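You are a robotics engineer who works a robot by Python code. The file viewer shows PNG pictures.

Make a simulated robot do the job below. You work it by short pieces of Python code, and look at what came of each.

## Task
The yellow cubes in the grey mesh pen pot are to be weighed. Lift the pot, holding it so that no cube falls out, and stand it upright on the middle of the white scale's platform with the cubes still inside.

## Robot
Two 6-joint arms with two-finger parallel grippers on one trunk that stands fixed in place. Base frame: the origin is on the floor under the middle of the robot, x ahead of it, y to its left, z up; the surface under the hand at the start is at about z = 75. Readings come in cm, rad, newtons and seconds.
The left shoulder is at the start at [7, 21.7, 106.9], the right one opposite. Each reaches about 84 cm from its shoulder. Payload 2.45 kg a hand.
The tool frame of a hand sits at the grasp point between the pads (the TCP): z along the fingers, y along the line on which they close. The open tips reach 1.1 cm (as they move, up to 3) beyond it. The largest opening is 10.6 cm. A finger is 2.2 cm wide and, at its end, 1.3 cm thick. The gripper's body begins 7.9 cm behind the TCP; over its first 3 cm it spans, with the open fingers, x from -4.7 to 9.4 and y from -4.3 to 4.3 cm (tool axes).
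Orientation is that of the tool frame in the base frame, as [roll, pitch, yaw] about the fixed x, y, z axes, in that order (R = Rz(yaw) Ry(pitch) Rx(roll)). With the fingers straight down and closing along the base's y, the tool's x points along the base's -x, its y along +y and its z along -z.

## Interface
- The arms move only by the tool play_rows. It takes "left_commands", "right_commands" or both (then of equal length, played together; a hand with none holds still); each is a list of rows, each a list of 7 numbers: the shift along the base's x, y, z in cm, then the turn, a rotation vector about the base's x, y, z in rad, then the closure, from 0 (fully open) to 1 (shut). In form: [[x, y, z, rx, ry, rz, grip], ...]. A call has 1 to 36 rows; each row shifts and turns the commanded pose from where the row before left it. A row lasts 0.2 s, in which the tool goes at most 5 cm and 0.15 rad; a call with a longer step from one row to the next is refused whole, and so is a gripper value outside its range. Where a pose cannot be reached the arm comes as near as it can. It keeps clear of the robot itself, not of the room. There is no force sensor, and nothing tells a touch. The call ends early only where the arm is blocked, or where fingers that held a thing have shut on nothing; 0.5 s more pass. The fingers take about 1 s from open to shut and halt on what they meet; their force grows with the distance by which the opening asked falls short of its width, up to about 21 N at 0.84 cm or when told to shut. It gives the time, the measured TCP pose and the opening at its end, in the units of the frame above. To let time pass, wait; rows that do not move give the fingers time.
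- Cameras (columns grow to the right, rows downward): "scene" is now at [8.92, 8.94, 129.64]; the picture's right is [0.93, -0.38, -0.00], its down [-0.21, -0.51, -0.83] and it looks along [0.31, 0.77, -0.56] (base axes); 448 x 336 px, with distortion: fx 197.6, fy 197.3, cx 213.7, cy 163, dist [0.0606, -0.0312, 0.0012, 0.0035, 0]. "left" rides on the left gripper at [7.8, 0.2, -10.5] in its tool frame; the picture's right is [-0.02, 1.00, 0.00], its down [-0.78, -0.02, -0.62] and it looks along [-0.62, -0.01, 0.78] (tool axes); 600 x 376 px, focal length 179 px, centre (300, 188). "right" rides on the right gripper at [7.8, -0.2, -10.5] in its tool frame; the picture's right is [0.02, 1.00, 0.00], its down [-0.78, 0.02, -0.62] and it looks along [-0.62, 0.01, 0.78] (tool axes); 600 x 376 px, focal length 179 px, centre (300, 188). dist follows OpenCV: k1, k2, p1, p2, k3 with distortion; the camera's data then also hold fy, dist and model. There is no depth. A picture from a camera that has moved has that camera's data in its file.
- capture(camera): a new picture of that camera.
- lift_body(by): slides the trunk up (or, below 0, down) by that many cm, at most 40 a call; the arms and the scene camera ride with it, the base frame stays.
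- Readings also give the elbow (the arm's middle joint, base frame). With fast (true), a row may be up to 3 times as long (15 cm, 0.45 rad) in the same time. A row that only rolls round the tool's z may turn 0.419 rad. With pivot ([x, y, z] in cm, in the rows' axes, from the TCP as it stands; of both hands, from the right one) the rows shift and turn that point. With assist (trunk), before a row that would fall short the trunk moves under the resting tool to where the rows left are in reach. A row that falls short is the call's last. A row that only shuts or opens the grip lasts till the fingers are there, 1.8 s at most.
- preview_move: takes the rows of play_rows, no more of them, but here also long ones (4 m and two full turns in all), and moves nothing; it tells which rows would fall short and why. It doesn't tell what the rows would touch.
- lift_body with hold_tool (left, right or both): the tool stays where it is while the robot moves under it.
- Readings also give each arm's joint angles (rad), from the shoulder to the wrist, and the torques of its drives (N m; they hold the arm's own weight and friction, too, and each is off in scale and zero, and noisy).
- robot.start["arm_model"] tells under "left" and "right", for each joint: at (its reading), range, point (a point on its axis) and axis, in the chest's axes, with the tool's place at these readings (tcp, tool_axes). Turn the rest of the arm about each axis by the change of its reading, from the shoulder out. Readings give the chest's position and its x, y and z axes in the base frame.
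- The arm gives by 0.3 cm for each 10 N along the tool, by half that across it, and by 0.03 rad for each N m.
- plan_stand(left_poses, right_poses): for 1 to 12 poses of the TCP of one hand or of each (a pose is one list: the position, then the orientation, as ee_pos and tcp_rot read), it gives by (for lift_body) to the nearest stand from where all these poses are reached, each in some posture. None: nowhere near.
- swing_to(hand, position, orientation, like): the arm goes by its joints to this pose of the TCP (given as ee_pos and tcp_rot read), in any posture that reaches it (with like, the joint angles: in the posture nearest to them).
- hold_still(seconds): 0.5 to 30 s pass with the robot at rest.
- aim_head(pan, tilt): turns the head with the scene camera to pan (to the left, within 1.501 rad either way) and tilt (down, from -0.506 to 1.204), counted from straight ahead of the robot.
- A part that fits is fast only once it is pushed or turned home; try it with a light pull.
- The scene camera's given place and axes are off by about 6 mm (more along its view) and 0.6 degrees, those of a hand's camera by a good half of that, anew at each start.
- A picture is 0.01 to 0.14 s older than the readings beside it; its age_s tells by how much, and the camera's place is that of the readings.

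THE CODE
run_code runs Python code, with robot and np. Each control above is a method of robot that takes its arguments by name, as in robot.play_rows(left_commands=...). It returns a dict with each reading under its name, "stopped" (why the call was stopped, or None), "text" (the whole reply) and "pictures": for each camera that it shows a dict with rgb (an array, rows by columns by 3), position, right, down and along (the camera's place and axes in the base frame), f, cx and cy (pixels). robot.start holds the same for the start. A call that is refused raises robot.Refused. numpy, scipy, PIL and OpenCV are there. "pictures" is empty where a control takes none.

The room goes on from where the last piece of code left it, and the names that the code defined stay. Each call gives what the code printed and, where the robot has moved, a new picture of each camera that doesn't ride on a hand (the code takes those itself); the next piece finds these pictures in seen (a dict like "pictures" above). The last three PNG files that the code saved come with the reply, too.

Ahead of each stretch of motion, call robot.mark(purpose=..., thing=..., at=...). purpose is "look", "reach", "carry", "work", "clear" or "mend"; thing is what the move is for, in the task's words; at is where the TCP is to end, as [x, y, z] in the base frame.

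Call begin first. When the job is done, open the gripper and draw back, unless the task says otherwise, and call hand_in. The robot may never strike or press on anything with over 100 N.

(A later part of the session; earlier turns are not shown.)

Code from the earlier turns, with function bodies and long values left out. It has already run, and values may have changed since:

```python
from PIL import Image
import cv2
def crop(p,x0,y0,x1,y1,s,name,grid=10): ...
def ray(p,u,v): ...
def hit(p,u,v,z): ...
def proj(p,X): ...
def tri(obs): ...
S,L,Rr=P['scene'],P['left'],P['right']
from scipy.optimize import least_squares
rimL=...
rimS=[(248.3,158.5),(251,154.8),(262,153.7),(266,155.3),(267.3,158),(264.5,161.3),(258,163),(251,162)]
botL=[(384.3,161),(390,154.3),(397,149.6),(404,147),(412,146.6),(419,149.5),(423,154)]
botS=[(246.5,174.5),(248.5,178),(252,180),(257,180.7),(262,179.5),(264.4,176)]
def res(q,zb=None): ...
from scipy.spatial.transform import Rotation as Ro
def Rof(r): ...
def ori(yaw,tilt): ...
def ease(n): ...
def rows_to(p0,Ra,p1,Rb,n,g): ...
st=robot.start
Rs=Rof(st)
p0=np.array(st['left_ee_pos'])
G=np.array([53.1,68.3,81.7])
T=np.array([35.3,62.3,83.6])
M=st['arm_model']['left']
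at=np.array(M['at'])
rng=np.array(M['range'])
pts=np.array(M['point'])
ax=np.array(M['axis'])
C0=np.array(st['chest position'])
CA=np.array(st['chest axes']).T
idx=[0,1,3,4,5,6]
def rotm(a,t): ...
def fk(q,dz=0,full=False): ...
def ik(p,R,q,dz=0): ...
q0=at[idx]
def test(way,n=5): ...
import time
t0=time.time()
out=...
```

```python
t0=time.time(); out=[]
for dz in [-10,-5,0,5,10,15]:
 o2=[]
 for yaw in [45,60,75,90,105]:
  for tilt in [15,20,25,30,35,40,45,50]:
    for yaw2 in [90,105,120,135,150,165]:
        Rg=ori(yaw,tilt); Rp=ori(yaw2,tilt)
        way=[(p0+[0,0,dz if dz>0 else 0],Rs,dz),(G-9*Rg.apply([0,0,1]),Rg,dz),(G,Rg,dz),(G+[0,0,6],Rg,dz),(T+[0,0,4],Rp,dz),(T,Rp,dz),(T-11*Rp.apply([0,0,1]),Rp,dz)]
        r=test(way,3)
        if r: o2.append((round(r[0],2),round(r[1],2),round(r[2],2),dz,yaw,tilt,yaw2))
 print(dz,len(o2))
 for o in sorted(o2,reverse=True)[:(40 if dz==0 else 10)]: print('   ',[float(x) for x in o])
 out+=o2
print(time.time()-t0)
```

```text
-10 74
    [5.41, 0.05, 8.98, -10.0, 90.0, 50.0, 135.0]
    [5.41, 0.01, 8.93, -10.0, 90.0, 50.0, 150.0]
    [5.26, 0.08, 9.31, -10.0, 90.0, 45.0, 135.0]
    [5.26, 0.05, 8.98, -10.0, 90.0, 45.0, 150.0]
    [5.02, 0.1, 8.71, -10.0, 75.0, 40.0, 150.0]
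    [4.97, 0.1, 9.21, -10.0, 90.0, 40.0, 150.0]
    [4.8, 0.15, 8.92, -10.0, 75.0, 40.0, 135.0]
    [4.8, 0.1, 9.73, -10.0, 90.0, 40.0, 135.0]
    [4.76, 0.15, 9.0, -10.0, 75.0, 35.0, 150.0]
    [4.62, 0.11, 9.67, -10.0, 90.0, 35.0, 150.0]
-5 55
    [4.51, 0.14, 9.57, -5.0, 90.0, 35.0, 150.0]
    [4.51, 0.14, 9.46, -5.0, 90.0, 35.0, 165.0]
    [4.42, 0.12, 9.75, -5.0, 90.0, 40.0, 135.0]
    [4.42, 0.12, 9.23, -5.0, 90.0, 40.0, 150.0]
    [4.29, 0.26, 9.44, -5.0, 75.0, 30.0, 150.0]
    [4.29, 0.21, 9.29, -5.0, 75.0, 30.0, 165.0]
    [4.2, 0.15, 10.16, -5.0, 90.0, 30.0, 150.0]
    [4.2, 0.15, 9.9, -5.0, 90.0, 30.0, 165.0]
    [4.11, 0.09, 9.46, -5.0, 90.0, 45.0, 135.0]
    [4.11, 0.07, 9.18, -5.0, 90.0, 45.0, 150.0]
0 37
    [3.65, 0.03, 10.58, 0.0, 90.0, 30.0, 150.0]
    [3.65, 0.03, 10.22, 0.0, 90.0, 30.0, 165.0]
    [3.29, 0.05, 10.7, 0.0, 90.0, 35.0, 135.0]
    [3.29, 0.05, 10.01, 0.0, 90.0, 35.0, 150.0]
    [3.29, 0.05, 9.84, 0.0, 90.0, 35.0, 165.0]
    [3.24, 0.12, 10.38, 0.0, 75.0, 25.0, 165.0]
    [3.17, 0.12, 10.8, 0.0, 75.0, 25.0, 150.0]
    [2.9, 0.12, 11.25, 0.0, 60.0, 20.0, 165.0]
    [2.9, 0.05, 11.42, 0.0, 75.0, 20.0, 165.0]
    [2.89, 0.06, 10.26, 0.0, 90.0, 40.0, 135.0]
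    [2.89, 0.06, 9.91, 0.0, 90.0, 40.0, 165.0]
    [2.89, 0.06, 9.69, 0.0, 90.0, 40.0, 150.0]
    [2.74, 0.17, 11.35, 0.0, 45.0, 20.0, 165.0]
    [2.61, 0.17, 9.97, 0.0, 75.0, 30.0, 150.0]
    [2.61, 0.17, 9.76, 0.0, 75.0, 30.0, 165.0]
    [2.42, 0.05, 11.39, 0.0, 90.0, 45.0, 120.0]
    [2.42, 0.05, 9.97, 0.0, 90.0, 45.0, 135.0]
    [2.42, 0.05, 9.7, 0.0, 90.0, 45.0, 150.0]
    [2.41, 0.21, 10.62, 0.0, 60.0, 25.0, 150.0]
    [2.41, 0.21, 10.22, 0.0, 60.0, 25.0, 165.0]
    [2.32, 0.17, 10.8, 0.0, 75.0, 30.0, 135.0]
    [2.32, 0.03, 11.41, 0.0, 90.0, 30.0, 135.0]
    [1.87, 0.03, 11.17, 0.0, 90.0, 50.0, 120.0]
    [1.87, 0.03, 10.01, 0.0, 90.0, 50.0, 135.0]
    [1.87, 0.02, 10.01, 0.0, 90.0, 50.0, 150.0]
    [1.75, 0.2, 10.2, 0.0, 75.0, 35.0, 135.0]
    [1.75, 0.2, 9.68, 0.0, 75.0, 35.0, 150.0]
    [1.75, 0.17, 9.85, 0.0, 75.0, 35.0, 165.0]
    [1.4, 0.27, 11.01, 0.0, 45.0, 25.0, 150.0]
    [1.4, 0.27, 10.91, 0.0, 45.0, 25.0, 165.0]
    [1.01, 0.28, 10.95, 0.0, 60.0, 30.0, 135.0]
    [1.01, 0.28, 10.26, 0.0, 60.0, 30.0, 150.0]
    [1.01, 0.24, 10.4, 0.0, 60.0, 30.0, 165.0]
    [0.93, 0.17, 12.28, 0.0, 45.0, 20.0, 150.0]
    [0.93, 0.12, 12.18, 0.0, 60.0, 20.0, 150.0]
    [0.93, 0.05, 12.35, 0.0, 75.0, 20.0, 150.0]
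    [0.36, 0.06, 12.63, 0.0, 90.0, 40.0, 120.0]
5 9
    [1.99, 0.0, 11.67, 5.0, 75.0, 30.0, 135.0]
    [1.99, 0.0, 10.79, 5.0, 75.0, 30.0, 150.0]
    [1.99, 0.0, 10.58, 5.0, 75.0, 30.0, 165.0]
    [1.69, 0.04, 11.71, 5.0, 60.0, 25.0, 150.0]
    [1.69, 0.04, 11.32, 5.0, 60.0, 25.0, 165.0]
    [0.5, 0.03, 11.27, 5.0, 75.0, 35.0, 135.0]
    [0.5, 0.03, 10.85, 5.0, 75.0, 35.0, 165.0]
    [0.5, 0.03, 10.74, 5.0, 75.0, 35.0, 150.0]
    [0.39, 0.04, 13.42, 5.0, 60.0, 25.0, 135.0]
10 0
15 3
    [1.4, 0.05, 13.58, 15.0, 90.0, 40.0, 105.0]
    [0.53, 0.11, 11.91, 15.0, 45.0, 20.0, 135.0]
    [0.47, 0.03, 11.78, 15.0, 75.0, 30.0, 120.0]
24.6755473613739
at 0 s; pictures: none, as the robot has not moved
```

```python
tilt=28
G=np.array([53.1,68.3,81.0]); T=np.array([35.3,62.3,82.9])
Rg=ori(70,tilt); Rp=ori(150,tilt); zt=Rg.apply([0,0,1]); pre=G-10*zt
r1=rows_to(p0,Rs,pre,Rg,15,0)
rows=r1+rows_to(pre,Rg,G,Rg,2,0)+rows_to(G,Rg,G+[0,0,6],Rg,2,0)+rows_to(G+[0,0,6],Rg,T+[0,0,4],Rp,11,0)+rows_to(T+[0,0,4],Rp,T,Rp,2,0)+rows_to(T,Rp,T-13*Rp.apply([0,0,1]),Rp,4,0)
pv=robot.preview_move(left_commands=rows)['text']; print(pv)
p=p0.copy();R=Rs;q=q0.copy()
for i,r in enumerate(rows):
    p=p+r[:3];R=Ro.from_rotvec(r[3:6])*R
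    q,e,sv,PP=ik(p,R,q); print(i+1,p.round(1),q.round(2),round(e,2),round(sv,2),PP[2].round(0),PP[4].round(0))
print(max(np.linalg.norm(r[3:6]) for r in r1))
if 'fall short' not in pv:
    robot.mark(purpose='reach',thing='grey mesh pen pot',at=[float(x) for x in G])
    r=robot.play_rows(left_commands=r1); print(r['text']); cur=r
    cmd_p,cmd_R=pre.copy(),Rg
    L2=robot.capture(camera='left')['pictures']['left']
    Image.fromarray(L2['rgb']).resize((1200,752),Image.LANCZOS).save('left.png')
```

```text
every row is in reach
1 [41.2 47.5 97.1] [ 0.11  1.87  1.75  1.88 -1.63  0.18] 0.02 2.76 [  9.  50. 116.] [ 41.  47. 119.]
2 [41.5 48.  96.9] [ 0.11  1.86  1.74  1.86 -1.62  0.22] 0.0 2.65 [  9.  50. 116.] [ 41.  48. 119.]
3 [42.1 48.9 96.5] [ 0.11  1.84  1.73  1.82 -1.61  0.27] 0.01 2.48 [  9.  50. 115.] [ 41.  48. 118.]
4 [42.8 50.  96. ] [ 0.1   1.83  1.71  1.77 -1.58  0.33] 0.0 2.37 [  9.  50. 115.] [ 41.  49. 118.]
5 [43.7 51.4 95.3] [ 0.08  1.82  1.69  1.73 -1.54  0.42] 0.0 2.34 [  9.  50. 114.] [ 42.  50. 117.]
6 [44.7 53.  94.6] [ 0.04  1.84  1.67  1.7  -1.48  0.51] 0.0 2.51 [ 10.  50. 115.] [ 42.  50. 116.]
7 [45.7 54.7 93.9] [-0.03  1.87  1.63  1.68 -1.39  0.62] 0.0 2.87 [ 10.  50. 116.] [ 43.  51. 115.]
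8 [46.8 56.5 93.1] [-0.11  1.92  1.6   1.68 -1.3   0.74] 0.0 3.38 [ 11.  50. 117.] [ 43.  52. 114.]
9 [47.9 58.2 92.4] [-0.2   1.98  1.55  1.69 -1.21  0.86] 0.0 3.94 [ 12.  49. 118.] [ 44.  52. 113.]
10 [48.9 59.7 91.7] [-0.29  2.04  1.5   1.7  -1.12  0.97] 0.0 4.41 [ 14.  48. 119.] [ 45.  53. 112.]
11 [49.8 61.1 91. ] [-0.38  2.09  1.45  1.72 -1.06  1.07] 0.0 4.73 [ 15.  47. 120.] [ 46.  53. 111.]
12 [50.5 62.3 90.5] [-0.45  2.13  1.41  1.74 -1.01  1.16] 0.0 4.89 [ 17.  47. 120.] [ 47.  54. 110.]
13 [51.  63.2 90.1] [-0.51  2.17  1.37  1.76 -0.98  1.22] 0.0 4.95 [ 18.  46. 120.] [ 47.  54. 109.]
14 [51.4 63.7 89.9] [-0.55  2.19  1.34  1.78 -0.96  1.26] 0.0 4.96 [ 19.  46. 120.] [ 48.  54. 109.]
15 [51.5 63.9 89.8] [-0.56  2.19  1.33  1.78 -0.95  1.27] 0.0 4.96 [ 19.  46. 120.] [ 48.  54. 109.]
16 [52.3 66.1 85.4] [-0.75  2.23  1.2   1.9  -0.82  1.21] 0.0 4.47 [ 22.  45. 118.] [ 49.  57. 105.]
17 [53.1 68.3 81. ] [-0.99  2.28  1.03  2.11 -0.7   1.09] 0.0 3.86 [ 25.  44. 115.] [ 50.  59. 100.]
18 [53.1 68.3 84. ] [-0.89  2.26  1.05  2.07 -0.77  1.08] 0.0 4.05 [ 24.  45. 117.] [ 50.  59. 103.]
19 [53.1 68.3 87. ] [-0.82  2.26  1.06  2.05 -0.83  1.06] 0.0 4.21 [ 23.  45. 118.] [ 50.  59. 106.]
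20 [52.7 68.2 87. ] [-0.8   2.25  1.08  2.02 -0.85  1.11] 0.01 4.27 [ 23.  45. 118.] [ 50.  59. 106.]
21 [51.7 67.8 87. ] [-0.77  2.24  1.12  1.96 -0.89  1.23] 0.0 4.45 [ 22.  45. 118.] [ 49.  58. 106.]
22 [50.  67.3 87. ] [-0.73  2.23  1.18  1.89 -0.96  1.4 ] 0.0 4.71 [ 21.  45. 118.] [ 49.  57. 106.]
23 [47.9 66.5 87. ] [-0.69  2.21  1.23  1.83 -1.05  1.59] 0.0 4.96 [ 21.  45. 119.] [ 49.  56. 106.]
24 [45.5 65.7 87. ] [-0.65  2.19  1.28  1.79 -1.15  1.79] 0.0 5.12 [ 20.  46. 119.] [ 48.  56. 106.]
25 [42.9 64.9 86.9] [-0.61  2.16  1.31  1.78 -1.26  1.97] 0.0 5.15 [ 19.  46. 119.] [ 47.  56. 106.]
26 [40.5 64.1 86.9] [-0.57  2.11  1.34  1.77 -1.37  2.14] 0.0 5.03 [ 18.  47. 118.] [ 47.  56. 106.]
27 [38.4 63.3 86.9] [-0.52  2.06  1.36  1.76 -1.46  2.28] 0.0 4.76 [ 17.  48. 118.] [ 46.  56. 106.]
28 [36.7 62.8 86.9] [-0.48  2.01  1.38  1.74 -1.53  2.4 ] 0.0 4.39 [ 16.  49. 117.] [ 45.  57. 106.]
29 [35.7 62.4 86.9] [-0.44  1.97  1.39  1.72 -1.59  2.47] 0.0 4.05 [ 15.  49. 116.] [ 44.  57. 106.]
30 [35.3 62.3 86.9] [-0.42  1.95  1.39  1.71 -1.61  2.49] 0.01 3.91 [ 14.  49. 116.] [ 44.  57. 106.]
31 [35.3 62.3 84.9] [-0.48  1.96  1.39  1.73 -1.55  2.5 ] 0.0 3.94 [ 15.  49. 116.] [ 44.  57. 104.]
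32 [35.3 62.3 82.9] [-0.55  1.98  1.38  1.76 -1.49  2.51] 0.0 4.05 [ 16.  49. 115.] [ 44.  57. 102.]
33 [36.1 61.9 84.6] [-0.54  2.02  1.37  1.8  -1.5   2.5 ] 0.0 4.42 [ 16.  48. 116.] [ 45.  57. 104.]
34 [37.9 60.8 88.6] [-0.54  2.12  1.34  1.9  -1.54  2.47] 0.0 5.3 [ 18.  47. 119.] [ 47.  56. 108.]
35 [39.8 59.7 92.7] [-0.54  2.23  1.28  2.01 -1.58  2.43] 0.0 6.0 [ 19.  45. 121.] [ 49.  55. 112.]
36 [40.6 59.2 94.4] [-0.55  2.28  1.25  2.05 -1.6   2.41] 0.0 6.19 [ 20.  44. 122.] [ 49.  54. 114.]
0.1363205961390841
time_s: 4.2
left_ee_pos: [51.1, 63.92, 89.93]
left_tcp_rot: [3.138, 0.489, -1.927]
left_width: 10.59
left_joint angles: [-0.511, 2.166, 0.0, 1.368, 1.733, -0.979, 1.283]
left_joint torques: [14.99, 11.82, -0.17, -3.71, -0.62, -0.12, -0.17]
left_elbow: [18.03, 46.18, 119.93]
right_ee_pos: [60.61, 0.88, 108.12]
right_tcp_rot: [-3.14, -0.003, -3.14]
right_width: 10.62
right_joint angles: [1.937, -0.367, 0.0, 0.077, 0.141, -1.988, 0.401]
right_joint torques: [18.45, 4.06, -1.14, 5.04, -0.22, 0.04, 0.06]
right_elbow: [32.14, -11.12, 119.74]
left joints allow a turn about the tool's z of: [4.189, -1.745]
trunk travel left (down, up): [-54.1, 39.9]
chest position: [0.42, 0.19, 106.86]
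chest axes: [[1.0, 0.0, -0.0033], [0.0, 1.0, -0.0021], [0.0033, 0.0021, 1.0]]
head pan, tilt: [1.185, 0.585]
at 4 s; pictures: scene, left.png
```

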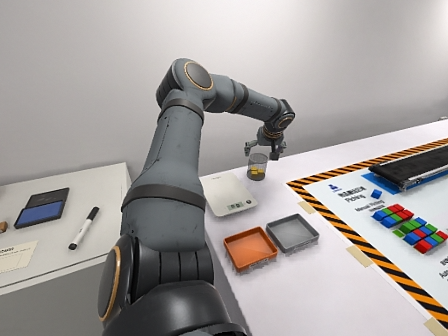

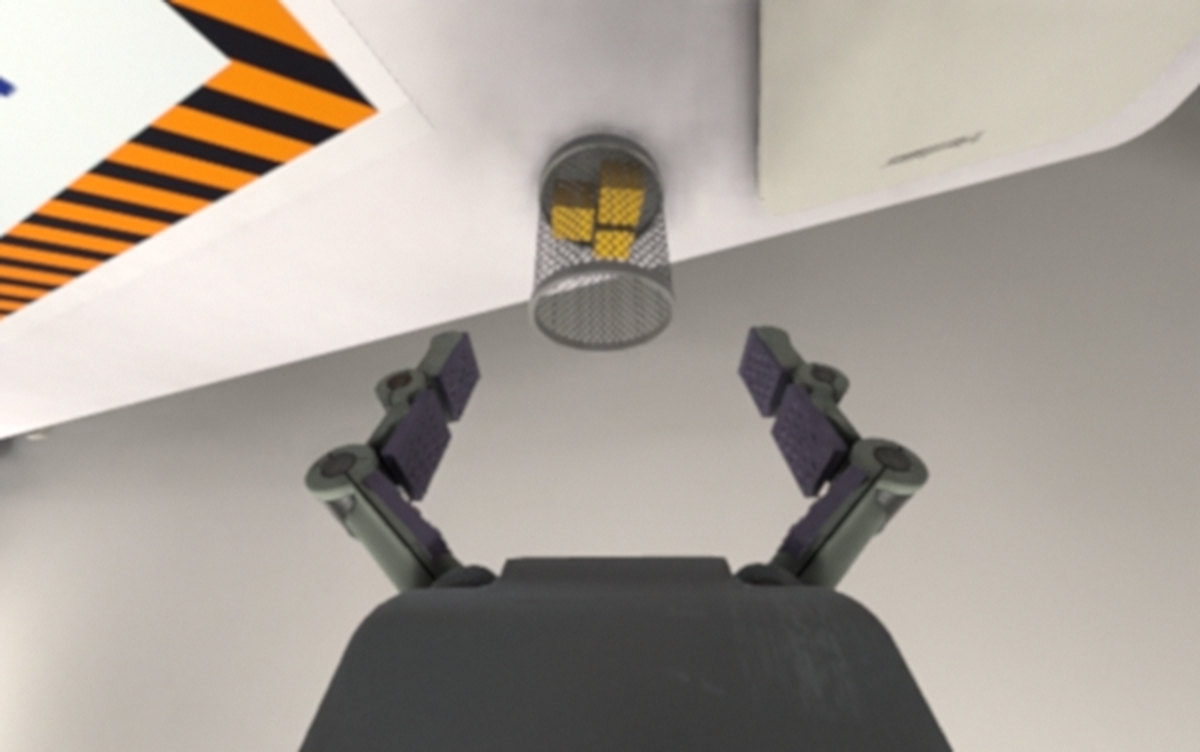

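```python
S2=seen['scene']
print({k:v for k,v in L2.items() if k!='rgb'})
crop(L2,250,55,355,185,8,'a.png')
crop(L2,140,150,480,310,4,'b.png',20)
crop(S2,190,125,300,225,10,'c.png')
```

```text
{'position': array([47.01, 52.87, 95.49]), 'right': array([-0.9312,  0.3644,  0.0135]), 'down': array([0.157 , 0.3672, 0.9168]), 'along': array([ 0.3292,  0.8558, -0.3991]), 'f': 179.4, 'cx': 300.0, 'cy': 188.0, 'age_s': 0.043}
at 4 s; pictures: a.png, b.png, c.png
```

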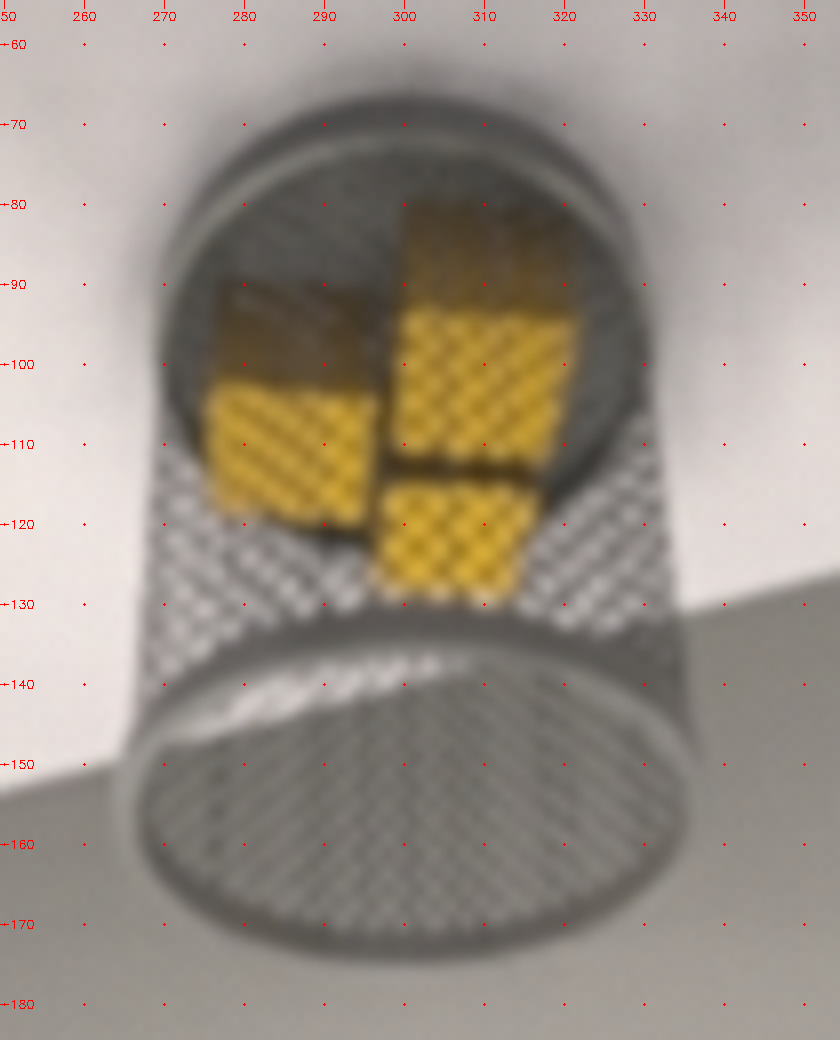

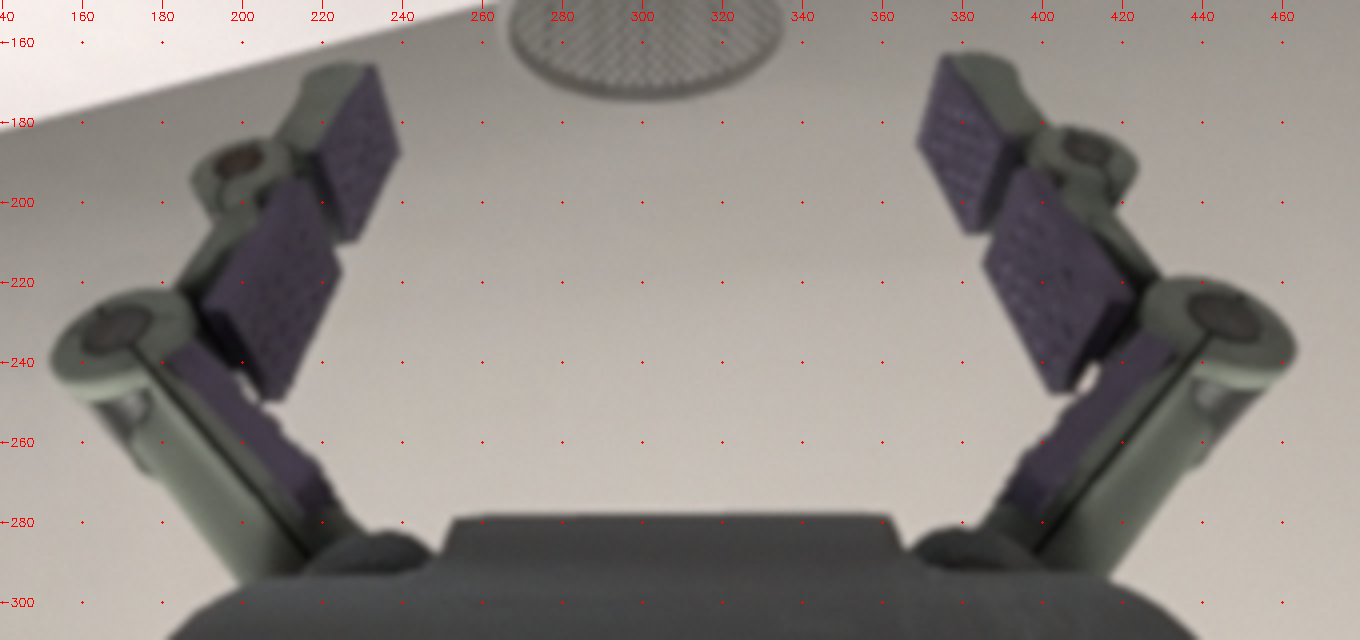

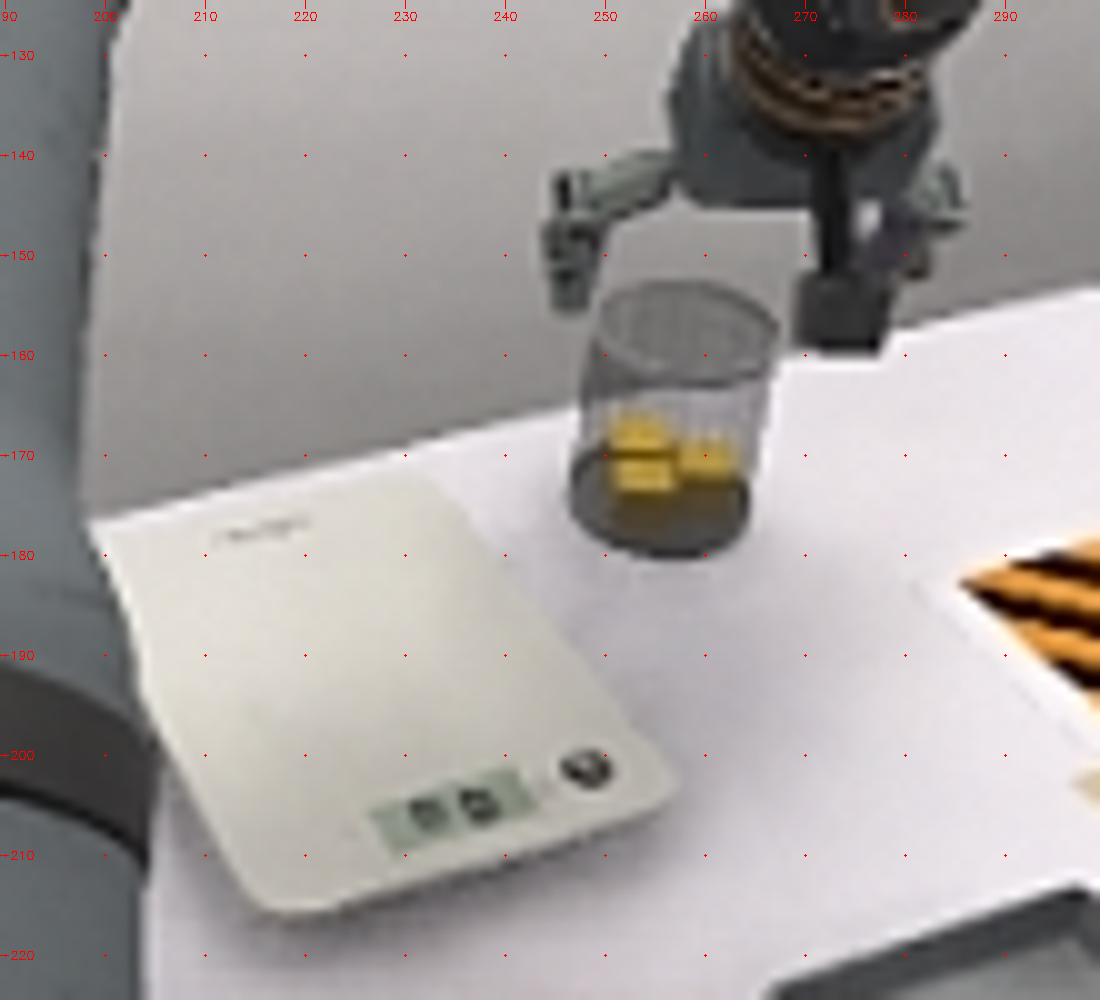

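```python
crop(L2,360,0,600,130,5,'a.png')
crop(L2,90,0,230,80,7,'b.png')
crop(L,270,170,370,230,10,'c.png')
```

```text
at 4 s; pictures: a.png, b.png, c.png
```

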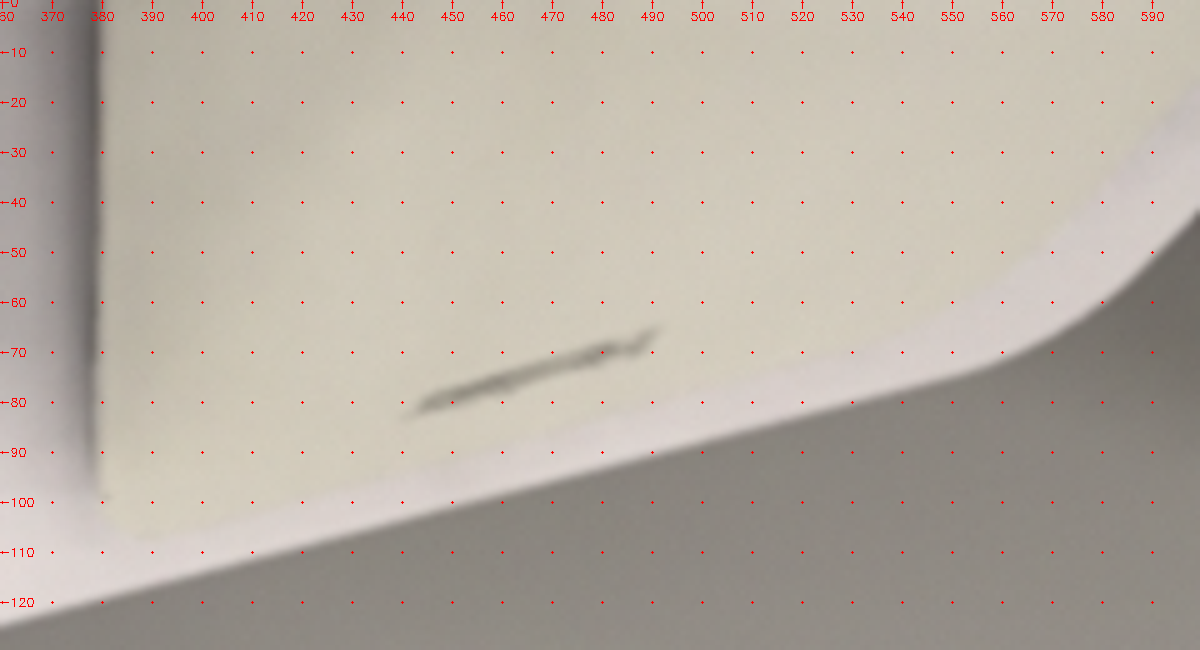

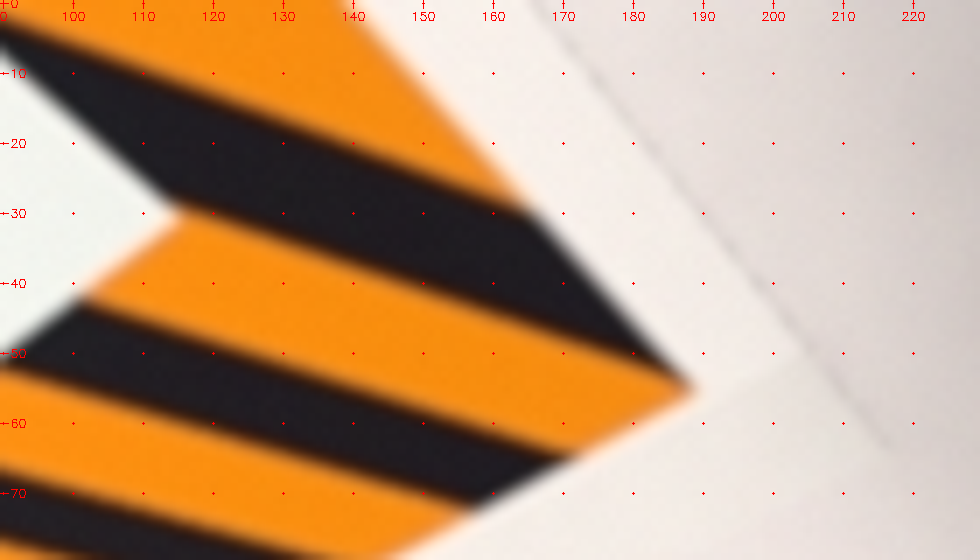

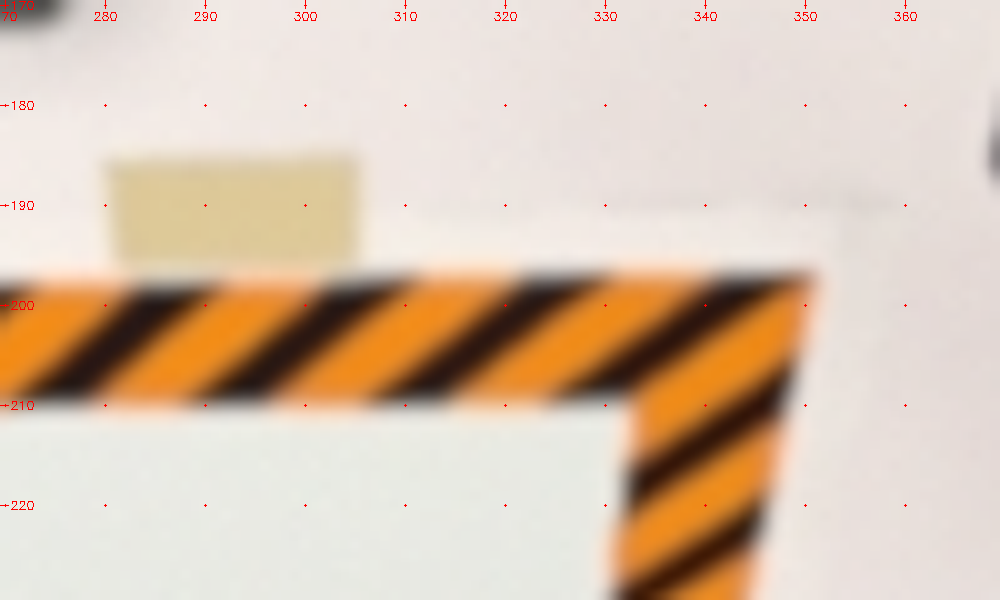

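```python
def adj(p,c):
    A=np.stack([p['right'],p['down'],p['along']],1); A2=A@Ro.from_rotvec(c[3:]).as_matrix()
    q=dict(p); q['position']=p['position']+A@c[:3]; q['right'],q['down'],q['along']=A2.T; return q
rimL2=[(265.3,156),(267.5,148.5),(274,142.5),(285,137.6),(300,135.4),(315,137),(327,141.3),(335,148.5),(336.7,155),(332,164),(320,169.7),(301,171.8+1.5),(282,170.3),(270,164.5)]
rimL2=[(265.3,156),(267.5,148.5),(274,142.5),(285,137.6),(300,135.4),(315,137),(327,141.3),(335,148.5),(336.7,155),(332.5,165),(320,172.5),(301,175.2),(282,173),(269.5,166)]
botL2=[(273.5,79),(280,71.8),(290,67.5),(300,66.2),(310,67.7),(320,72.5),(326.5,80)]
pairs=[((233,166),(375,163.5),5.3),((239.5,187.3),(369,185),5.3),((228,210),(381.5,208),5.3),((225,217.3),(385,215.5),None),((210,250),(402.5,247.7),None),((199,189.7),(410.5,186.5),None),((168.5,232),(445.5,229),None),((253,279),(362,278),None)]
Rc=Rof(cur); pc=np.array(cur['left_ee_pos'])
def circ_res(p,ptsx,x,y,r,z):
    o=[]
    for u,v in ptsx:
        h=hit(p,u,v,z); a=np.arctan2(h[1]-y,h[0]-x)
        c=proj(p,np.array([[x+r*np.cos(b),y+r*np.sin(b),z] for b in (a,a+0.01)])); t=c[1]-c[0]; t/=np.linalg.norm(t)
        o.append(t[0]*(v-c[0,1])-t[1]*(u-c[0,0]))
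    return o
feats=[('zs',[('S',248.2,201.3),('L',339.3,104.2)]),('zs',[('S',226.3,205.3),('L',355.8,35.5)]),('zs',[('S',241.3,201.3),('L',349.3,86.5)]),('zs',[('S',243.6,205.8),('L',333.5,86.7)]),('zs',[('S',229,210.2),('L',337.3,35.8)]),
 ('zs',[('S',220.5,176.5),('L',461.3,76),('L2',442.5,81.7)]),('zs',[('S',211.3,178.3),('L',478.5,39.5),('L2',491,66.5)]),
 ('zt',[('S',285.3,183),('L',351.5,196.5),('L2',189.2,55.3),('R',557.3,105.3)]),('zt',[('L',333,210),('L2',116.2,30.8),('R',520,126.3)])]
def unpack(x):
    cams={'S':adj(S,x[0:6]),'L':adj(L,x[6:12]),'L2':adj(L2,x[6:12]),'R':adj(Rr,x[12:18])}; return cams
def resid(x):
    cams=unpack(x); px,py,r1_,r0_,z1,zt_,zs=x[18:25]; o=[]
    o+=list(x[0:3]/0.6)+list(x[3:6]/0.01)+list(x[6:9]/0.3)+list(x[9:12]/0.006)+list(x[12:15]/0.3)+list(x[15:18]/0.006)
    w=1/0.7
    for c,pp,r,z in [('L',rimL,r1_,z1),('S',rimS,r1_,z1),('L2',rimL2,r1_,z1),('L',botL,r0_,zt_),('S',botS,r0_,zt_),('L2',botL2,r0_,zt_)]:
        o+=[w*0.7*e for e in circ_res(cams[c],pp,px,py,r,z)]
    k=25
    for zz,obs in feats:
        X=np.array([x[k],x[k+1],zs if zz=='zs' else zt_]); k+=2
        for c,u,v in obs: o+=list(w*(proj(cams[c],X)[0]-[u,v]))
    for a,b,yy in pairs:
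        X=x[k:k+3]; k+=3
        o+=list(w*(proj(cams['L2'],pc+Rc.apply(X*[1,-1,1]))[0]-a))+list(w*(proj(cams['L2'],pc+Rc.apply(X))[0]-b))
        o.append((X[1]-yy)/0.1 if yy else (X[0]-1)/3)
    return np.array(o)
x0=np.r_[np.zeros(18),53.1,68.3,4.1,4.1,84.5,75,77]
for zz,obs in feats:
    c,u,v=[o for o in obs if o[0]=='L'][0]; x0=np.r_[x0,hit(L,u,v,77 if zz=='zs' else 75)[:2]]
for a,b,yy in pairs:
    o=Rs.inv().apply(L['position']-p0); d=Rs.inv().apply(ray(L,*b)); x0=np.r_[x0,o+d*(1-o[0])/d[0]]
f=least_squares(resid,x0,x_scale='jac'); x=f.x
np.set_printoptions(suppress=True,linewidth=160)
print(x[:18].reshape(3,6).round(3)); print('pot x y r1 r0 z1 ztable zscale',x[18:25].round(2)); print(x[25:43].reshape(-1,2).round(2)); print(x[43:].reshape(-1,3).round(2)); print(np.sqrt(np.mean(f.fun**2)),np.abs(f.fun).max())
cov=np.linalg.inv(f.jac.T@f.jac); print(np.sqrt(np.diag(cov))[18:25].round(2))
cams=unpack(x); zs=x[24]; cS,cL=x[0:6],x[6:12]
for u,v in [(196.5,181),(232,170.3),(258,204),(217,217),(205,195),(237,210.3)]: print(' S',hit(cams['S'],u,v,zs).round(1))
for u,v in [(324,123),(451,120.5),(510,0),(331,0)]: print(' L',hit(cams['L'],u,v,zs).round(1))
for u,v in [(380,10),(380,90),(420,100),(520,72),(585,32),(598,17)]: print(' L2',hit(cams['L2'],u,v,zs).round(1))
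print('pot in tool',Rc.inv().apply(np.array([x[18],x[19],81])-pc))
```

```text
[[-0.142  0.025 -0.142 -0.001 -0.003 -0.004]
 [-0.124 -0.123 -0.439 -0.004 -0.001 -0.001]
 [ 0.183 -0.041 -0.003 -0.001  0.002 -0.001]]
pot x y r1 r0 z1 ztable zscale [53.08 68.63  4.01  4.08 84.46 74.76 76.88]
[[40.43 53.55]
 [32.   54.75]
 [37.95 54.75]
 [37.9  52.36]
 [31.98 52.31]
 [36.92 71.1 ]
 [32.71 71.05]
 [62.08 59.37]
 [66.79 55.2 ]]
[[ 1.14  5.3   0.83]
 [-0.9   5.3   0.84]
 [-0.72  5.3  -1.94]
 [-0.02  4.87 -3.26]
 [ 0.46  4.64 -5.79]
 [ 0.26  7.44 -0.86]
 [ 1.6   6.25 -5.59]
 [ 2.54  1.68 -8.14]]
0.5397937898108562 2.370151200040027
[0.08 0.19 0.05 0.09 0.3  0.38 0.32]
 S [26.3 72.2 76.9]
 S [43.6 73.5 76.9]
 S [43.1 51.2 76.9]
 S [26.9 51.1 76.9]
 S [26.7 62.8 76.9]
 S [34.6 51.3 76.9]
 L [43.4 51.3 76.9]
 L [43.4 72.8 76.9]
 L [29.1 72.7 76.9]
 L [28.7 51.2 76.9]
 L2 [43.6 61.8 76.9]
 L2 [43.4 69.6 76.9]
 L2 [38.8 73.  76.9]
 L2 [29.5 72.9 76.9]
 L2 [26.6 70.2 76.9]
 L2 [26.6 69.1 76.9]
pot in tool [-0.31504252 -0.24795253 10.28231763]
at 4 s; pictures: none, as the robot has not moved
```

```python
potc=np.array([53.08,68.6]); rad=np.array([np.cos(np.radians(70)),np.sin(np.radians(70))])
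G=np.r_[potc+0.25*rad,81.0]
rows=rows_to(pc,Rc,G,Rg,7,0)+[[0,0,0,0,0,0,1.0]]
print(robot.preview_move(left_commands=rows)['text'])
robot.mark(purpose='reach',thing='grey mesh pen pot',at=[float(v) for v in G])
cur=robot.play_rows(left_commands=rows); print(G,cur['text'])
L3=robot.capture(camera='left')['pictures']['left']; grasp=cur
Image.fromarray(L3['rgb']).resize((1200,752),Image.LANCZOS).save('left.png')
S3=robot.capture(camera='scene')['pictures']['scene']; crop(S3,190,125,300,225,8,'c.png')
```

```text
every row is in reach
[53.16550504 68.83492316 81.        ] time_s: 7.2
left_ee_pos: [53.34, 68.8, 80.9]
left_tcp_rot: [3.14, 0.491, -1.914]
left_width: 7.85
left_joint angles: [-0.984, 2.278, 0.0, 1.021, 2.114, -0.71, 1.082]
left_joint torques: [15.54, 8.02, -0.12, -4.36, -0.3, -0.07, -0.2]
left_elbow: [24.73, 44.32, 115.31]
right_ee_pos: [60.63, 0.87, 108.12]
right_tcp_rot: [-3.14, -0.003, -3.14]
right_width: 10.62
right_joint angles: [1.939, -0.367, 0.0, 0.077, 0.141, -1.988, 0.401]
right_joint torques: [18.64, 3.16, -1.27, 4.99, -0.25, 0.02, 0.06]
right_elbow: [32.14, -11.12, 119.74]
left joints allow a turn about the tool's z of: [4.014, -1.92]
trunk travel left (down, up): [-54.1, 39.9]
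chest position: [0.44, 0.17, 106.87]
chest axes: [[1.0, 0.0, -0.0034], [0.0, 1.0, -0.0019], [0.0034, 0.0019, 1.0]]
head pan, tilt: [1.185, 0.585]
at 7 s; pictures: scene, left.png, c.png
```

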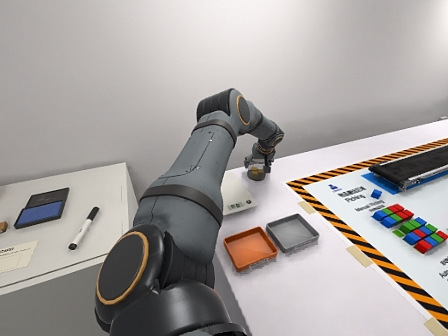

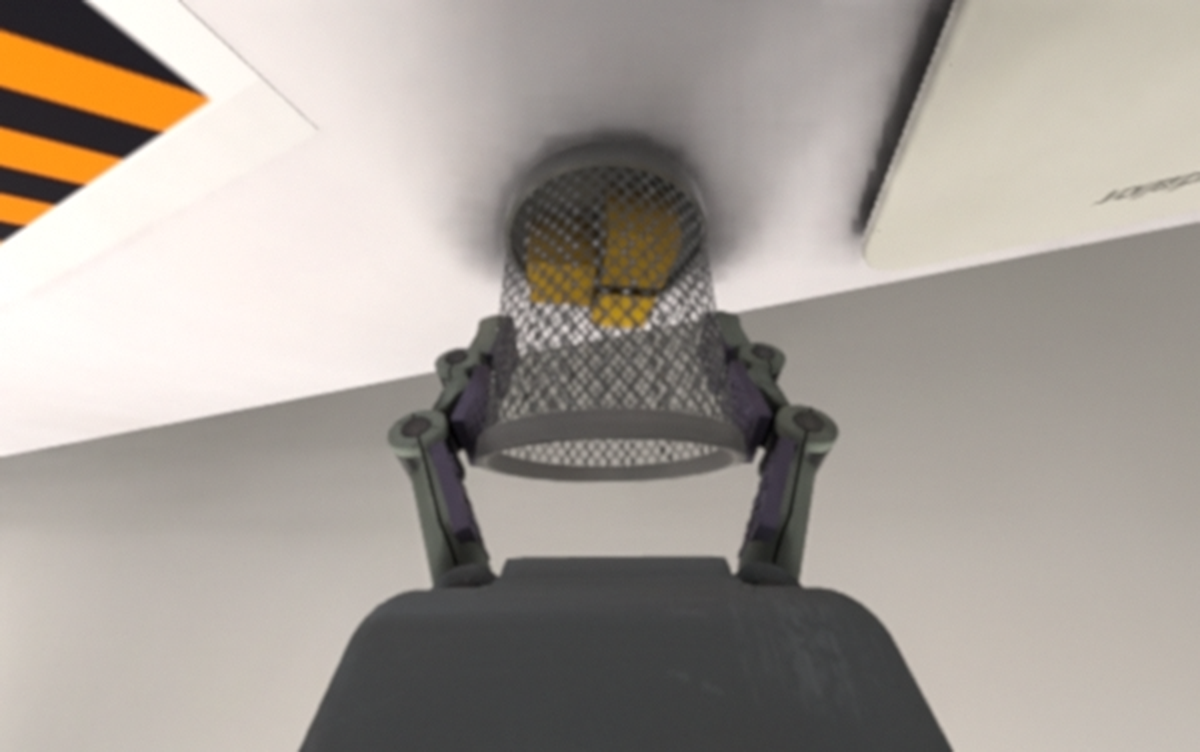

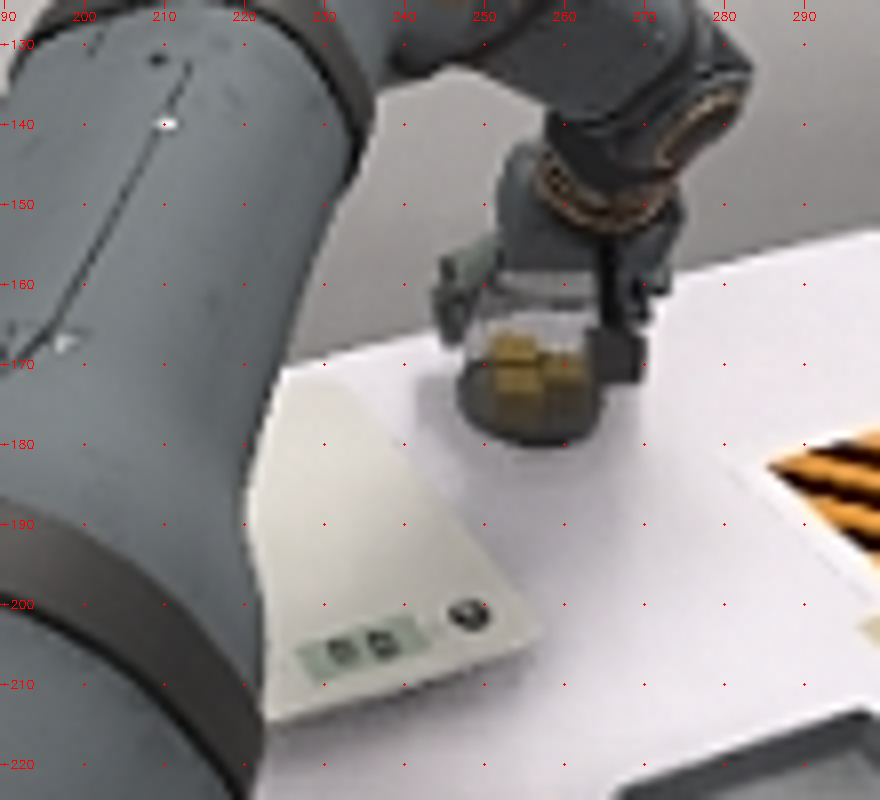

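```python
A3=adj(L3,cL)
print(tri([(cams['L'],351.5,196.5),(cams['L2'],189.2,55.3),(A3,104.5,49.5)]))
print(tri([(cams['L'],461.3,76),(cams['L2'],442.5,81.7),(A3,549.5,99)]))
def overlay(p,circs,name,box=None,s=3,polys=()):
    a=np.array(Image.fromarray(p['rgb']).resize((p['rgb'].shape[1]*s,p['rgb'].shape[0]*s),Image.BICUBIC)).copy()
    t=np.linspace(0,2*np.pi,48)
    for (cx,cy,r,z) in circs:
        for u,v in proj(p,np.stack([cx+r*np.cos(t),cy+r*np.sin(t),z+0*t],1)): cv2.circle(a,(int((u+.5)*s),int((v+.5)*s)),1,(255,0,0),-1)
    for pl in polys:
        for a0,a1 in zip(pl,np.roll(pl,-1,0)):
            X=np.linspace(a0,a1,40); X=X[(X-p['position'])@p['along']>2]
            if len(X):
                for u,v in proj(p,X): cv2.circle(a,(int((u+.5)*s),int((v+.5)*s)),1,(0,0,255),-1)
    if box: a=a[box[1]*s:box[3]*s,box[0]*s:box[2]*s]
    Image.fromarray(a).save(name)
scl=np.array([[26.7,51.2,zs],[43.4,51.2,zs],[43.4,72.9,zs],[26.7,72.9,zs]])
overlay(A3,[(53.08,68.63,4.08,74.76),(53.08,68.63,4.05,84.46)],'a.png',(200,0,600,270),3,[scl])
```

```text
(array([61.83694742, 59.22544714, 75.21659217]), [array([-0. ,  0.1]), array([0.2, 0.3]), array([-0.1, -0.5])])
(array([36.91063101, 71.02047344, 76.94039103]), [array([-0.2,  0.1]), array([ 0.5, -0.2]), array([-1.1,  0.6])])
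at 7 s; pictures: a.png
```

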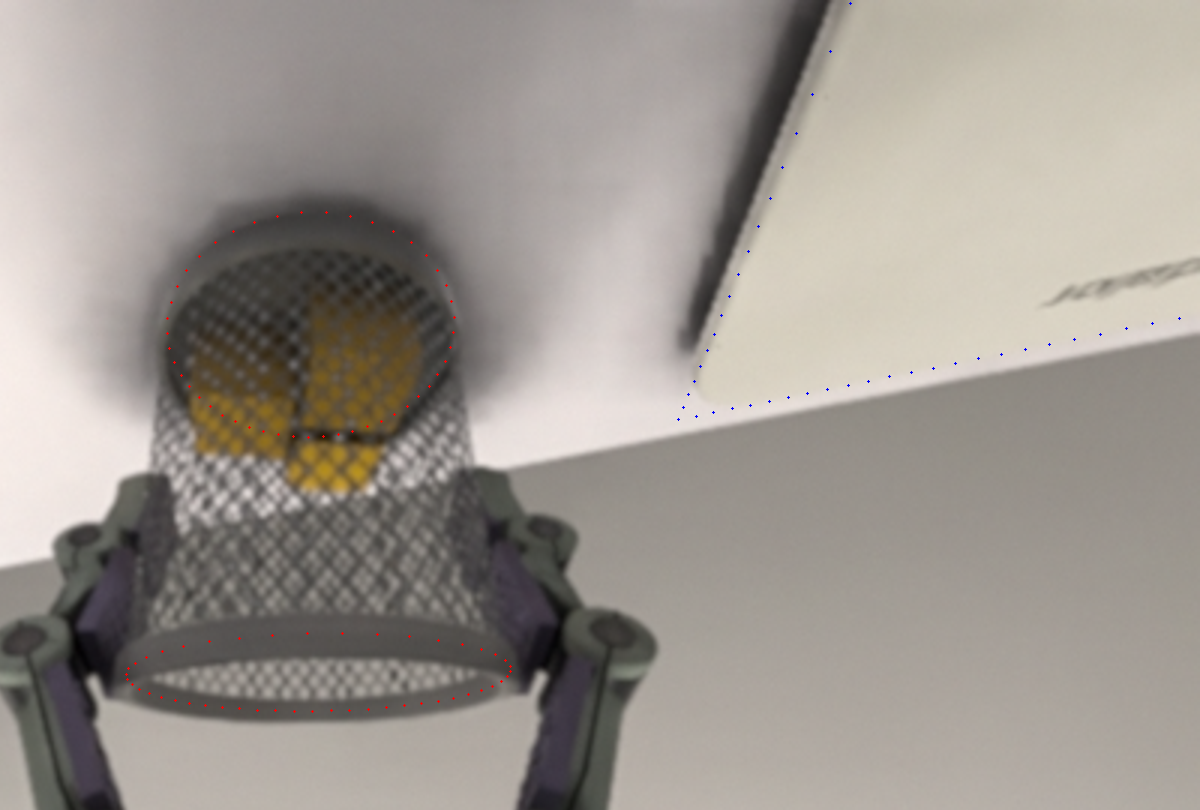

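```python
pg=np.array(grasp['left_ee_pos']); Rgm=Rof(grasp)
off=np.array([53.03,68.38,0])-np.r_[pg[:2],0]; dyaw=np.radians(78)
T=np.array([35.05,62.15,pg[2]+1.85])-Ro.from_euler('z',dyaw).apply(off)
n=18; t=np.linspace(0,1,n+1)
sm=lambda a,b:(1-np.cos(np.pi*np.clip((t-a)/(b-a),0,1)))/2
h=sm(0.1,0.95); z=pg[2]+6.5*sm(0,0.38)+(T[2]+1.5-pg[2]-6.5)*sm(0.66,1)
path=np.c_[pg[0]+(T[0]-pg[0])*h,pg[1]+(T[1]-pg[1])*h,z,0*h,0*h,dyaw*h]
rows=[[*map(float,d),1.0] for d in np.diff(path,axis=0)]
print(T,np.abs(np.diff(path,axis=0)).max(0))
pv=robot.preview_move(left_commands=rows+[[0,0,-1.8,0,0,0,1]])['text']; print(pv)
if 'fall short' not in pv:
    robot.mark(purpose='carry',thing='grey mesh pen pot with the yellow cubes',at=[float(v) for v in T])
    cur=robot.play_rows(left_commands=rows); print(cur['text'])
    L4=robot.capture(camera='left')['pictures']['left']; A4=adj(L4,cL)
    Image.fromarray(L4['rgb']).resize((1200,752),Image.LANCZOS).save('left.png')
    zb=75+cur['left_ee_pos'][2]-pg[2]
    overlay(A4,[(35.05,62.15,4.1,zb),(35.05,62.15,4.1,zb+9.9)],'a.png',None,2,[scl])
```

```text
[34.70363063 62.54054867 82.75      ] [1.90986935 0.64147335 1.47863105 0.         0.         0.13951289]
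every row is in reach
time_s: 11.2
left_ee_pos: [34.67, 62.62, 84.28]
left_tcp_rot: [3.14, 0.49, -0.556]
left_width: 7.85
left_joint angles: [-0.38, 1.859, 0.0, 1.443, 1.6, -1.614, 2.503]
left_joint torques: [12.24, 14.48, -0.07, -1.45, -0.61, -0.94, -0.17]
left_elbow: [12.87, 49.89, 113.51]
right_ee_pos: [60.64, 0.87, 108.09]
right_tcp_rot: [-3.14, -0.003, -3.14]
right_width: 10.62
right_joint angles: [1.937, -0.367, 0.0, 0.077, 0.141, -1.988, 0.401]
right_joint torques: [18.62, 3.74, -1.4, 5.1, -0.25, 0.0, 0.14]
right_elbow: [32.14, -11.12, 119.74]
left joints allow a turn about the tool's z of: [5.411, -0.349]
trunk travel left (down, up): [-54.1, 39.9]
chest position: [0.43, 0.21, 106.86]
chest axes: [[1.0, 0.0, -0.0034], [0.0, 1.0, -0.0023], [0.0034, 0.0023, 1.0]]
head pan, tilt: [1.185, 0.585]
at 11 s; pictures: scene, left.png, a.png
```

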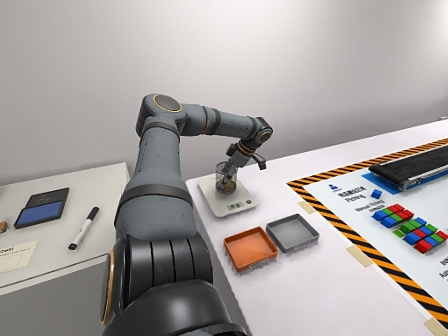

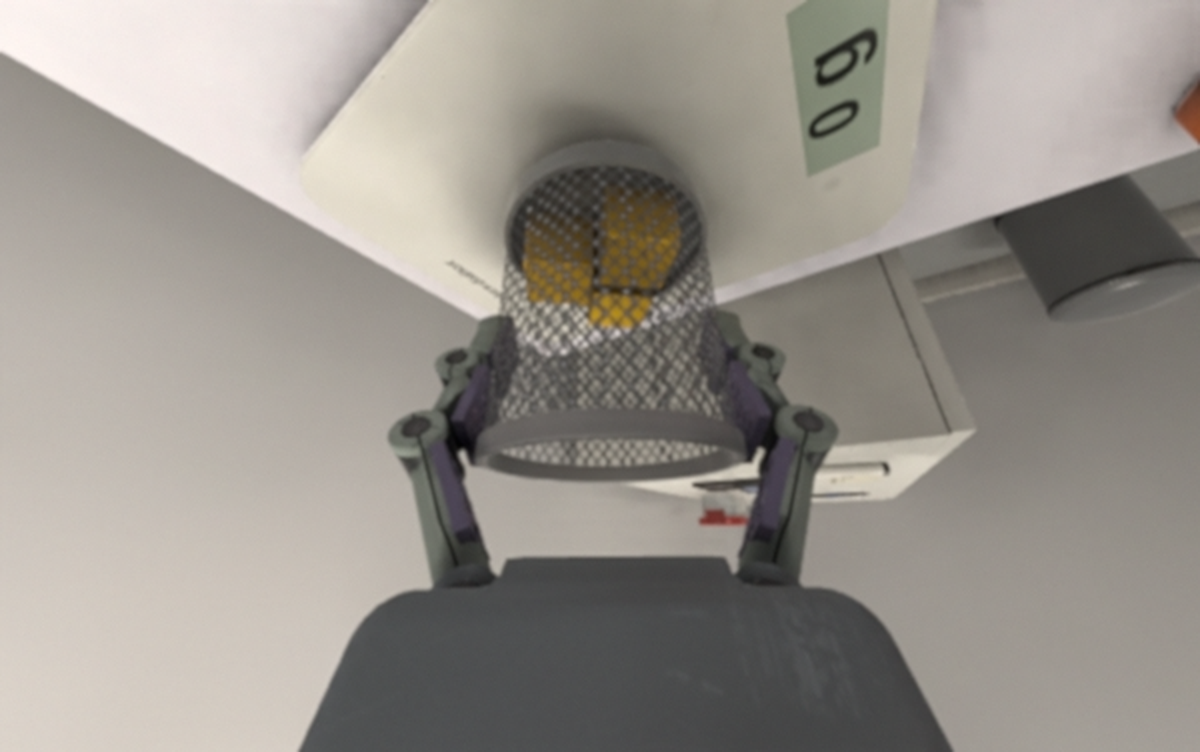

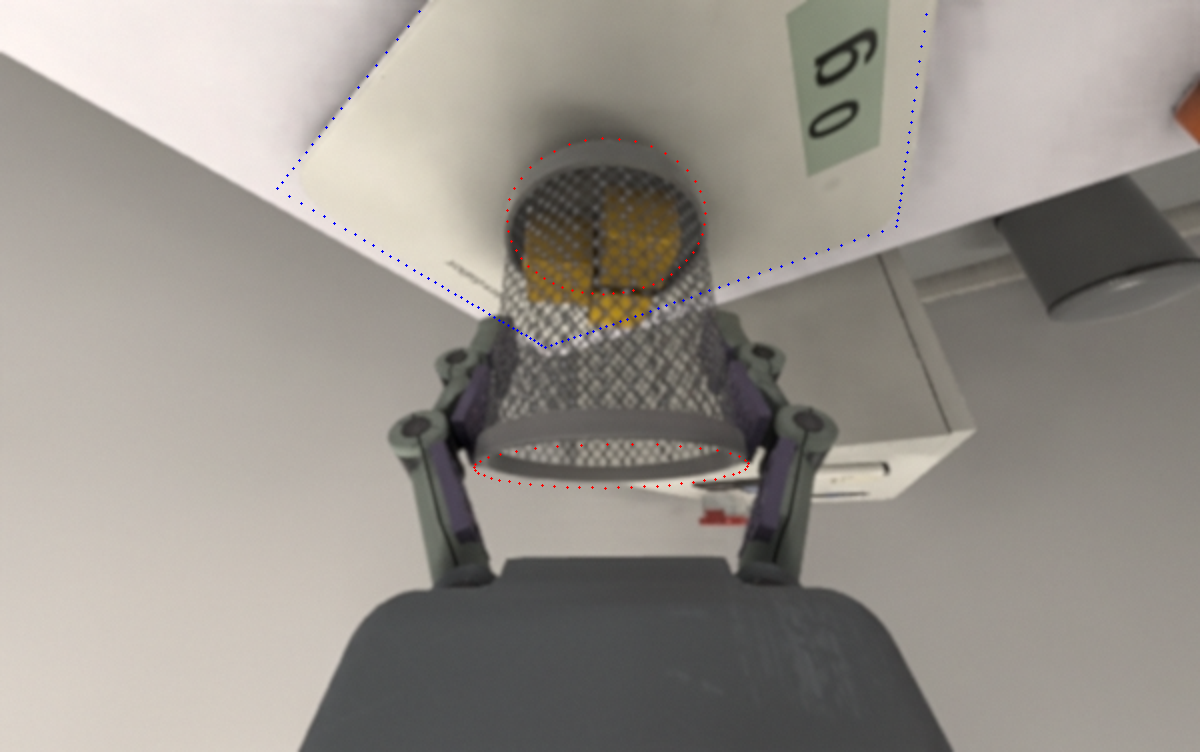

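```python
print(tri([(cams['L'],355.8,35.5),(A4,403.3,88.3)]),tri([(cams['L'],349.3,86.5),(A4,393,7.3)]),tri([(cams['L'],337.3,35.8),(A4,439.7,72.5)]))
robot.mark(purpose='carry',thing='grey mesh pen pot with the yellow cubes',at=[float(v) for v in T])
rows=[[0,float(-0.1*k),float(-1.55*k),0,0,0,1.0] for k in [0.3,0.38,0.23,0.09]]
cur=robot.play_rows(left_commands=rows); print(cur['text'])
L5=robot.capture(camera='left')['pictures']['left']
Image.fromarray(L5['rgb']).resize((1200,752),Image.LANCZOS).save('left.png')
```

```text
(array([32.04085591, 54.59022039, 77.10262987]), [array([-0.8,  0.4]), array([-1.2,  1.1])]) (array([37.92368131, 54.59158836, 77.22197995]), [array([-0.7,  0.4]), array([-1.8,  2.5])]) (array([32.01771921, 52.19901498, 77.09966463]), [array([-0.6,  0.4]), array([-1.1,  1. ])])
time_s: 12.3
left_ee_pos: [34.83, 62.47, 82.93]
left_tcp_rot: [3.14, 0.49, -0.556]
left_width: 7.85
left_joint angles: [-0.44, 1.881, 0.0, 1.442, 1.63, -1.56, 2.515]
left_joint torques: [11.89, 14.36, 0.0, -1.67, -0.65, -0.79, -0.18]
left_elbow: [13.82, 50.06, 113.53]
right_ee_pos: [60.63, 0.89, 108.11]
right_tcp_rot: [-3.14, -0.003, -3.14]
right_width: 10.62
right_joint angles: [1.937, -0.367, 0.0, 0.077, 0.141, -1.988, 0.401]
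right_joint torques: [18.46, 3.9, -1.27, 5.52, -0.22, -0.03, 0.03]
right_elbow: [32.14, -11.12, 119.74]
left joints allow a turn about the tool's z of: [5.411, -0.349]
trunk travel left (down, up): [-54.1, 39.9]
chest position: [0.42, 0.22, 106.86]
chest axes: [[1.0, 0.0, -0.0033], [0.0, 1.0, -0.0025], [0.0033, 0.0025, 1.0]]
head pan, tilt: [1.185, 0.585]
at 12 s; pictures: scene, left.png
```

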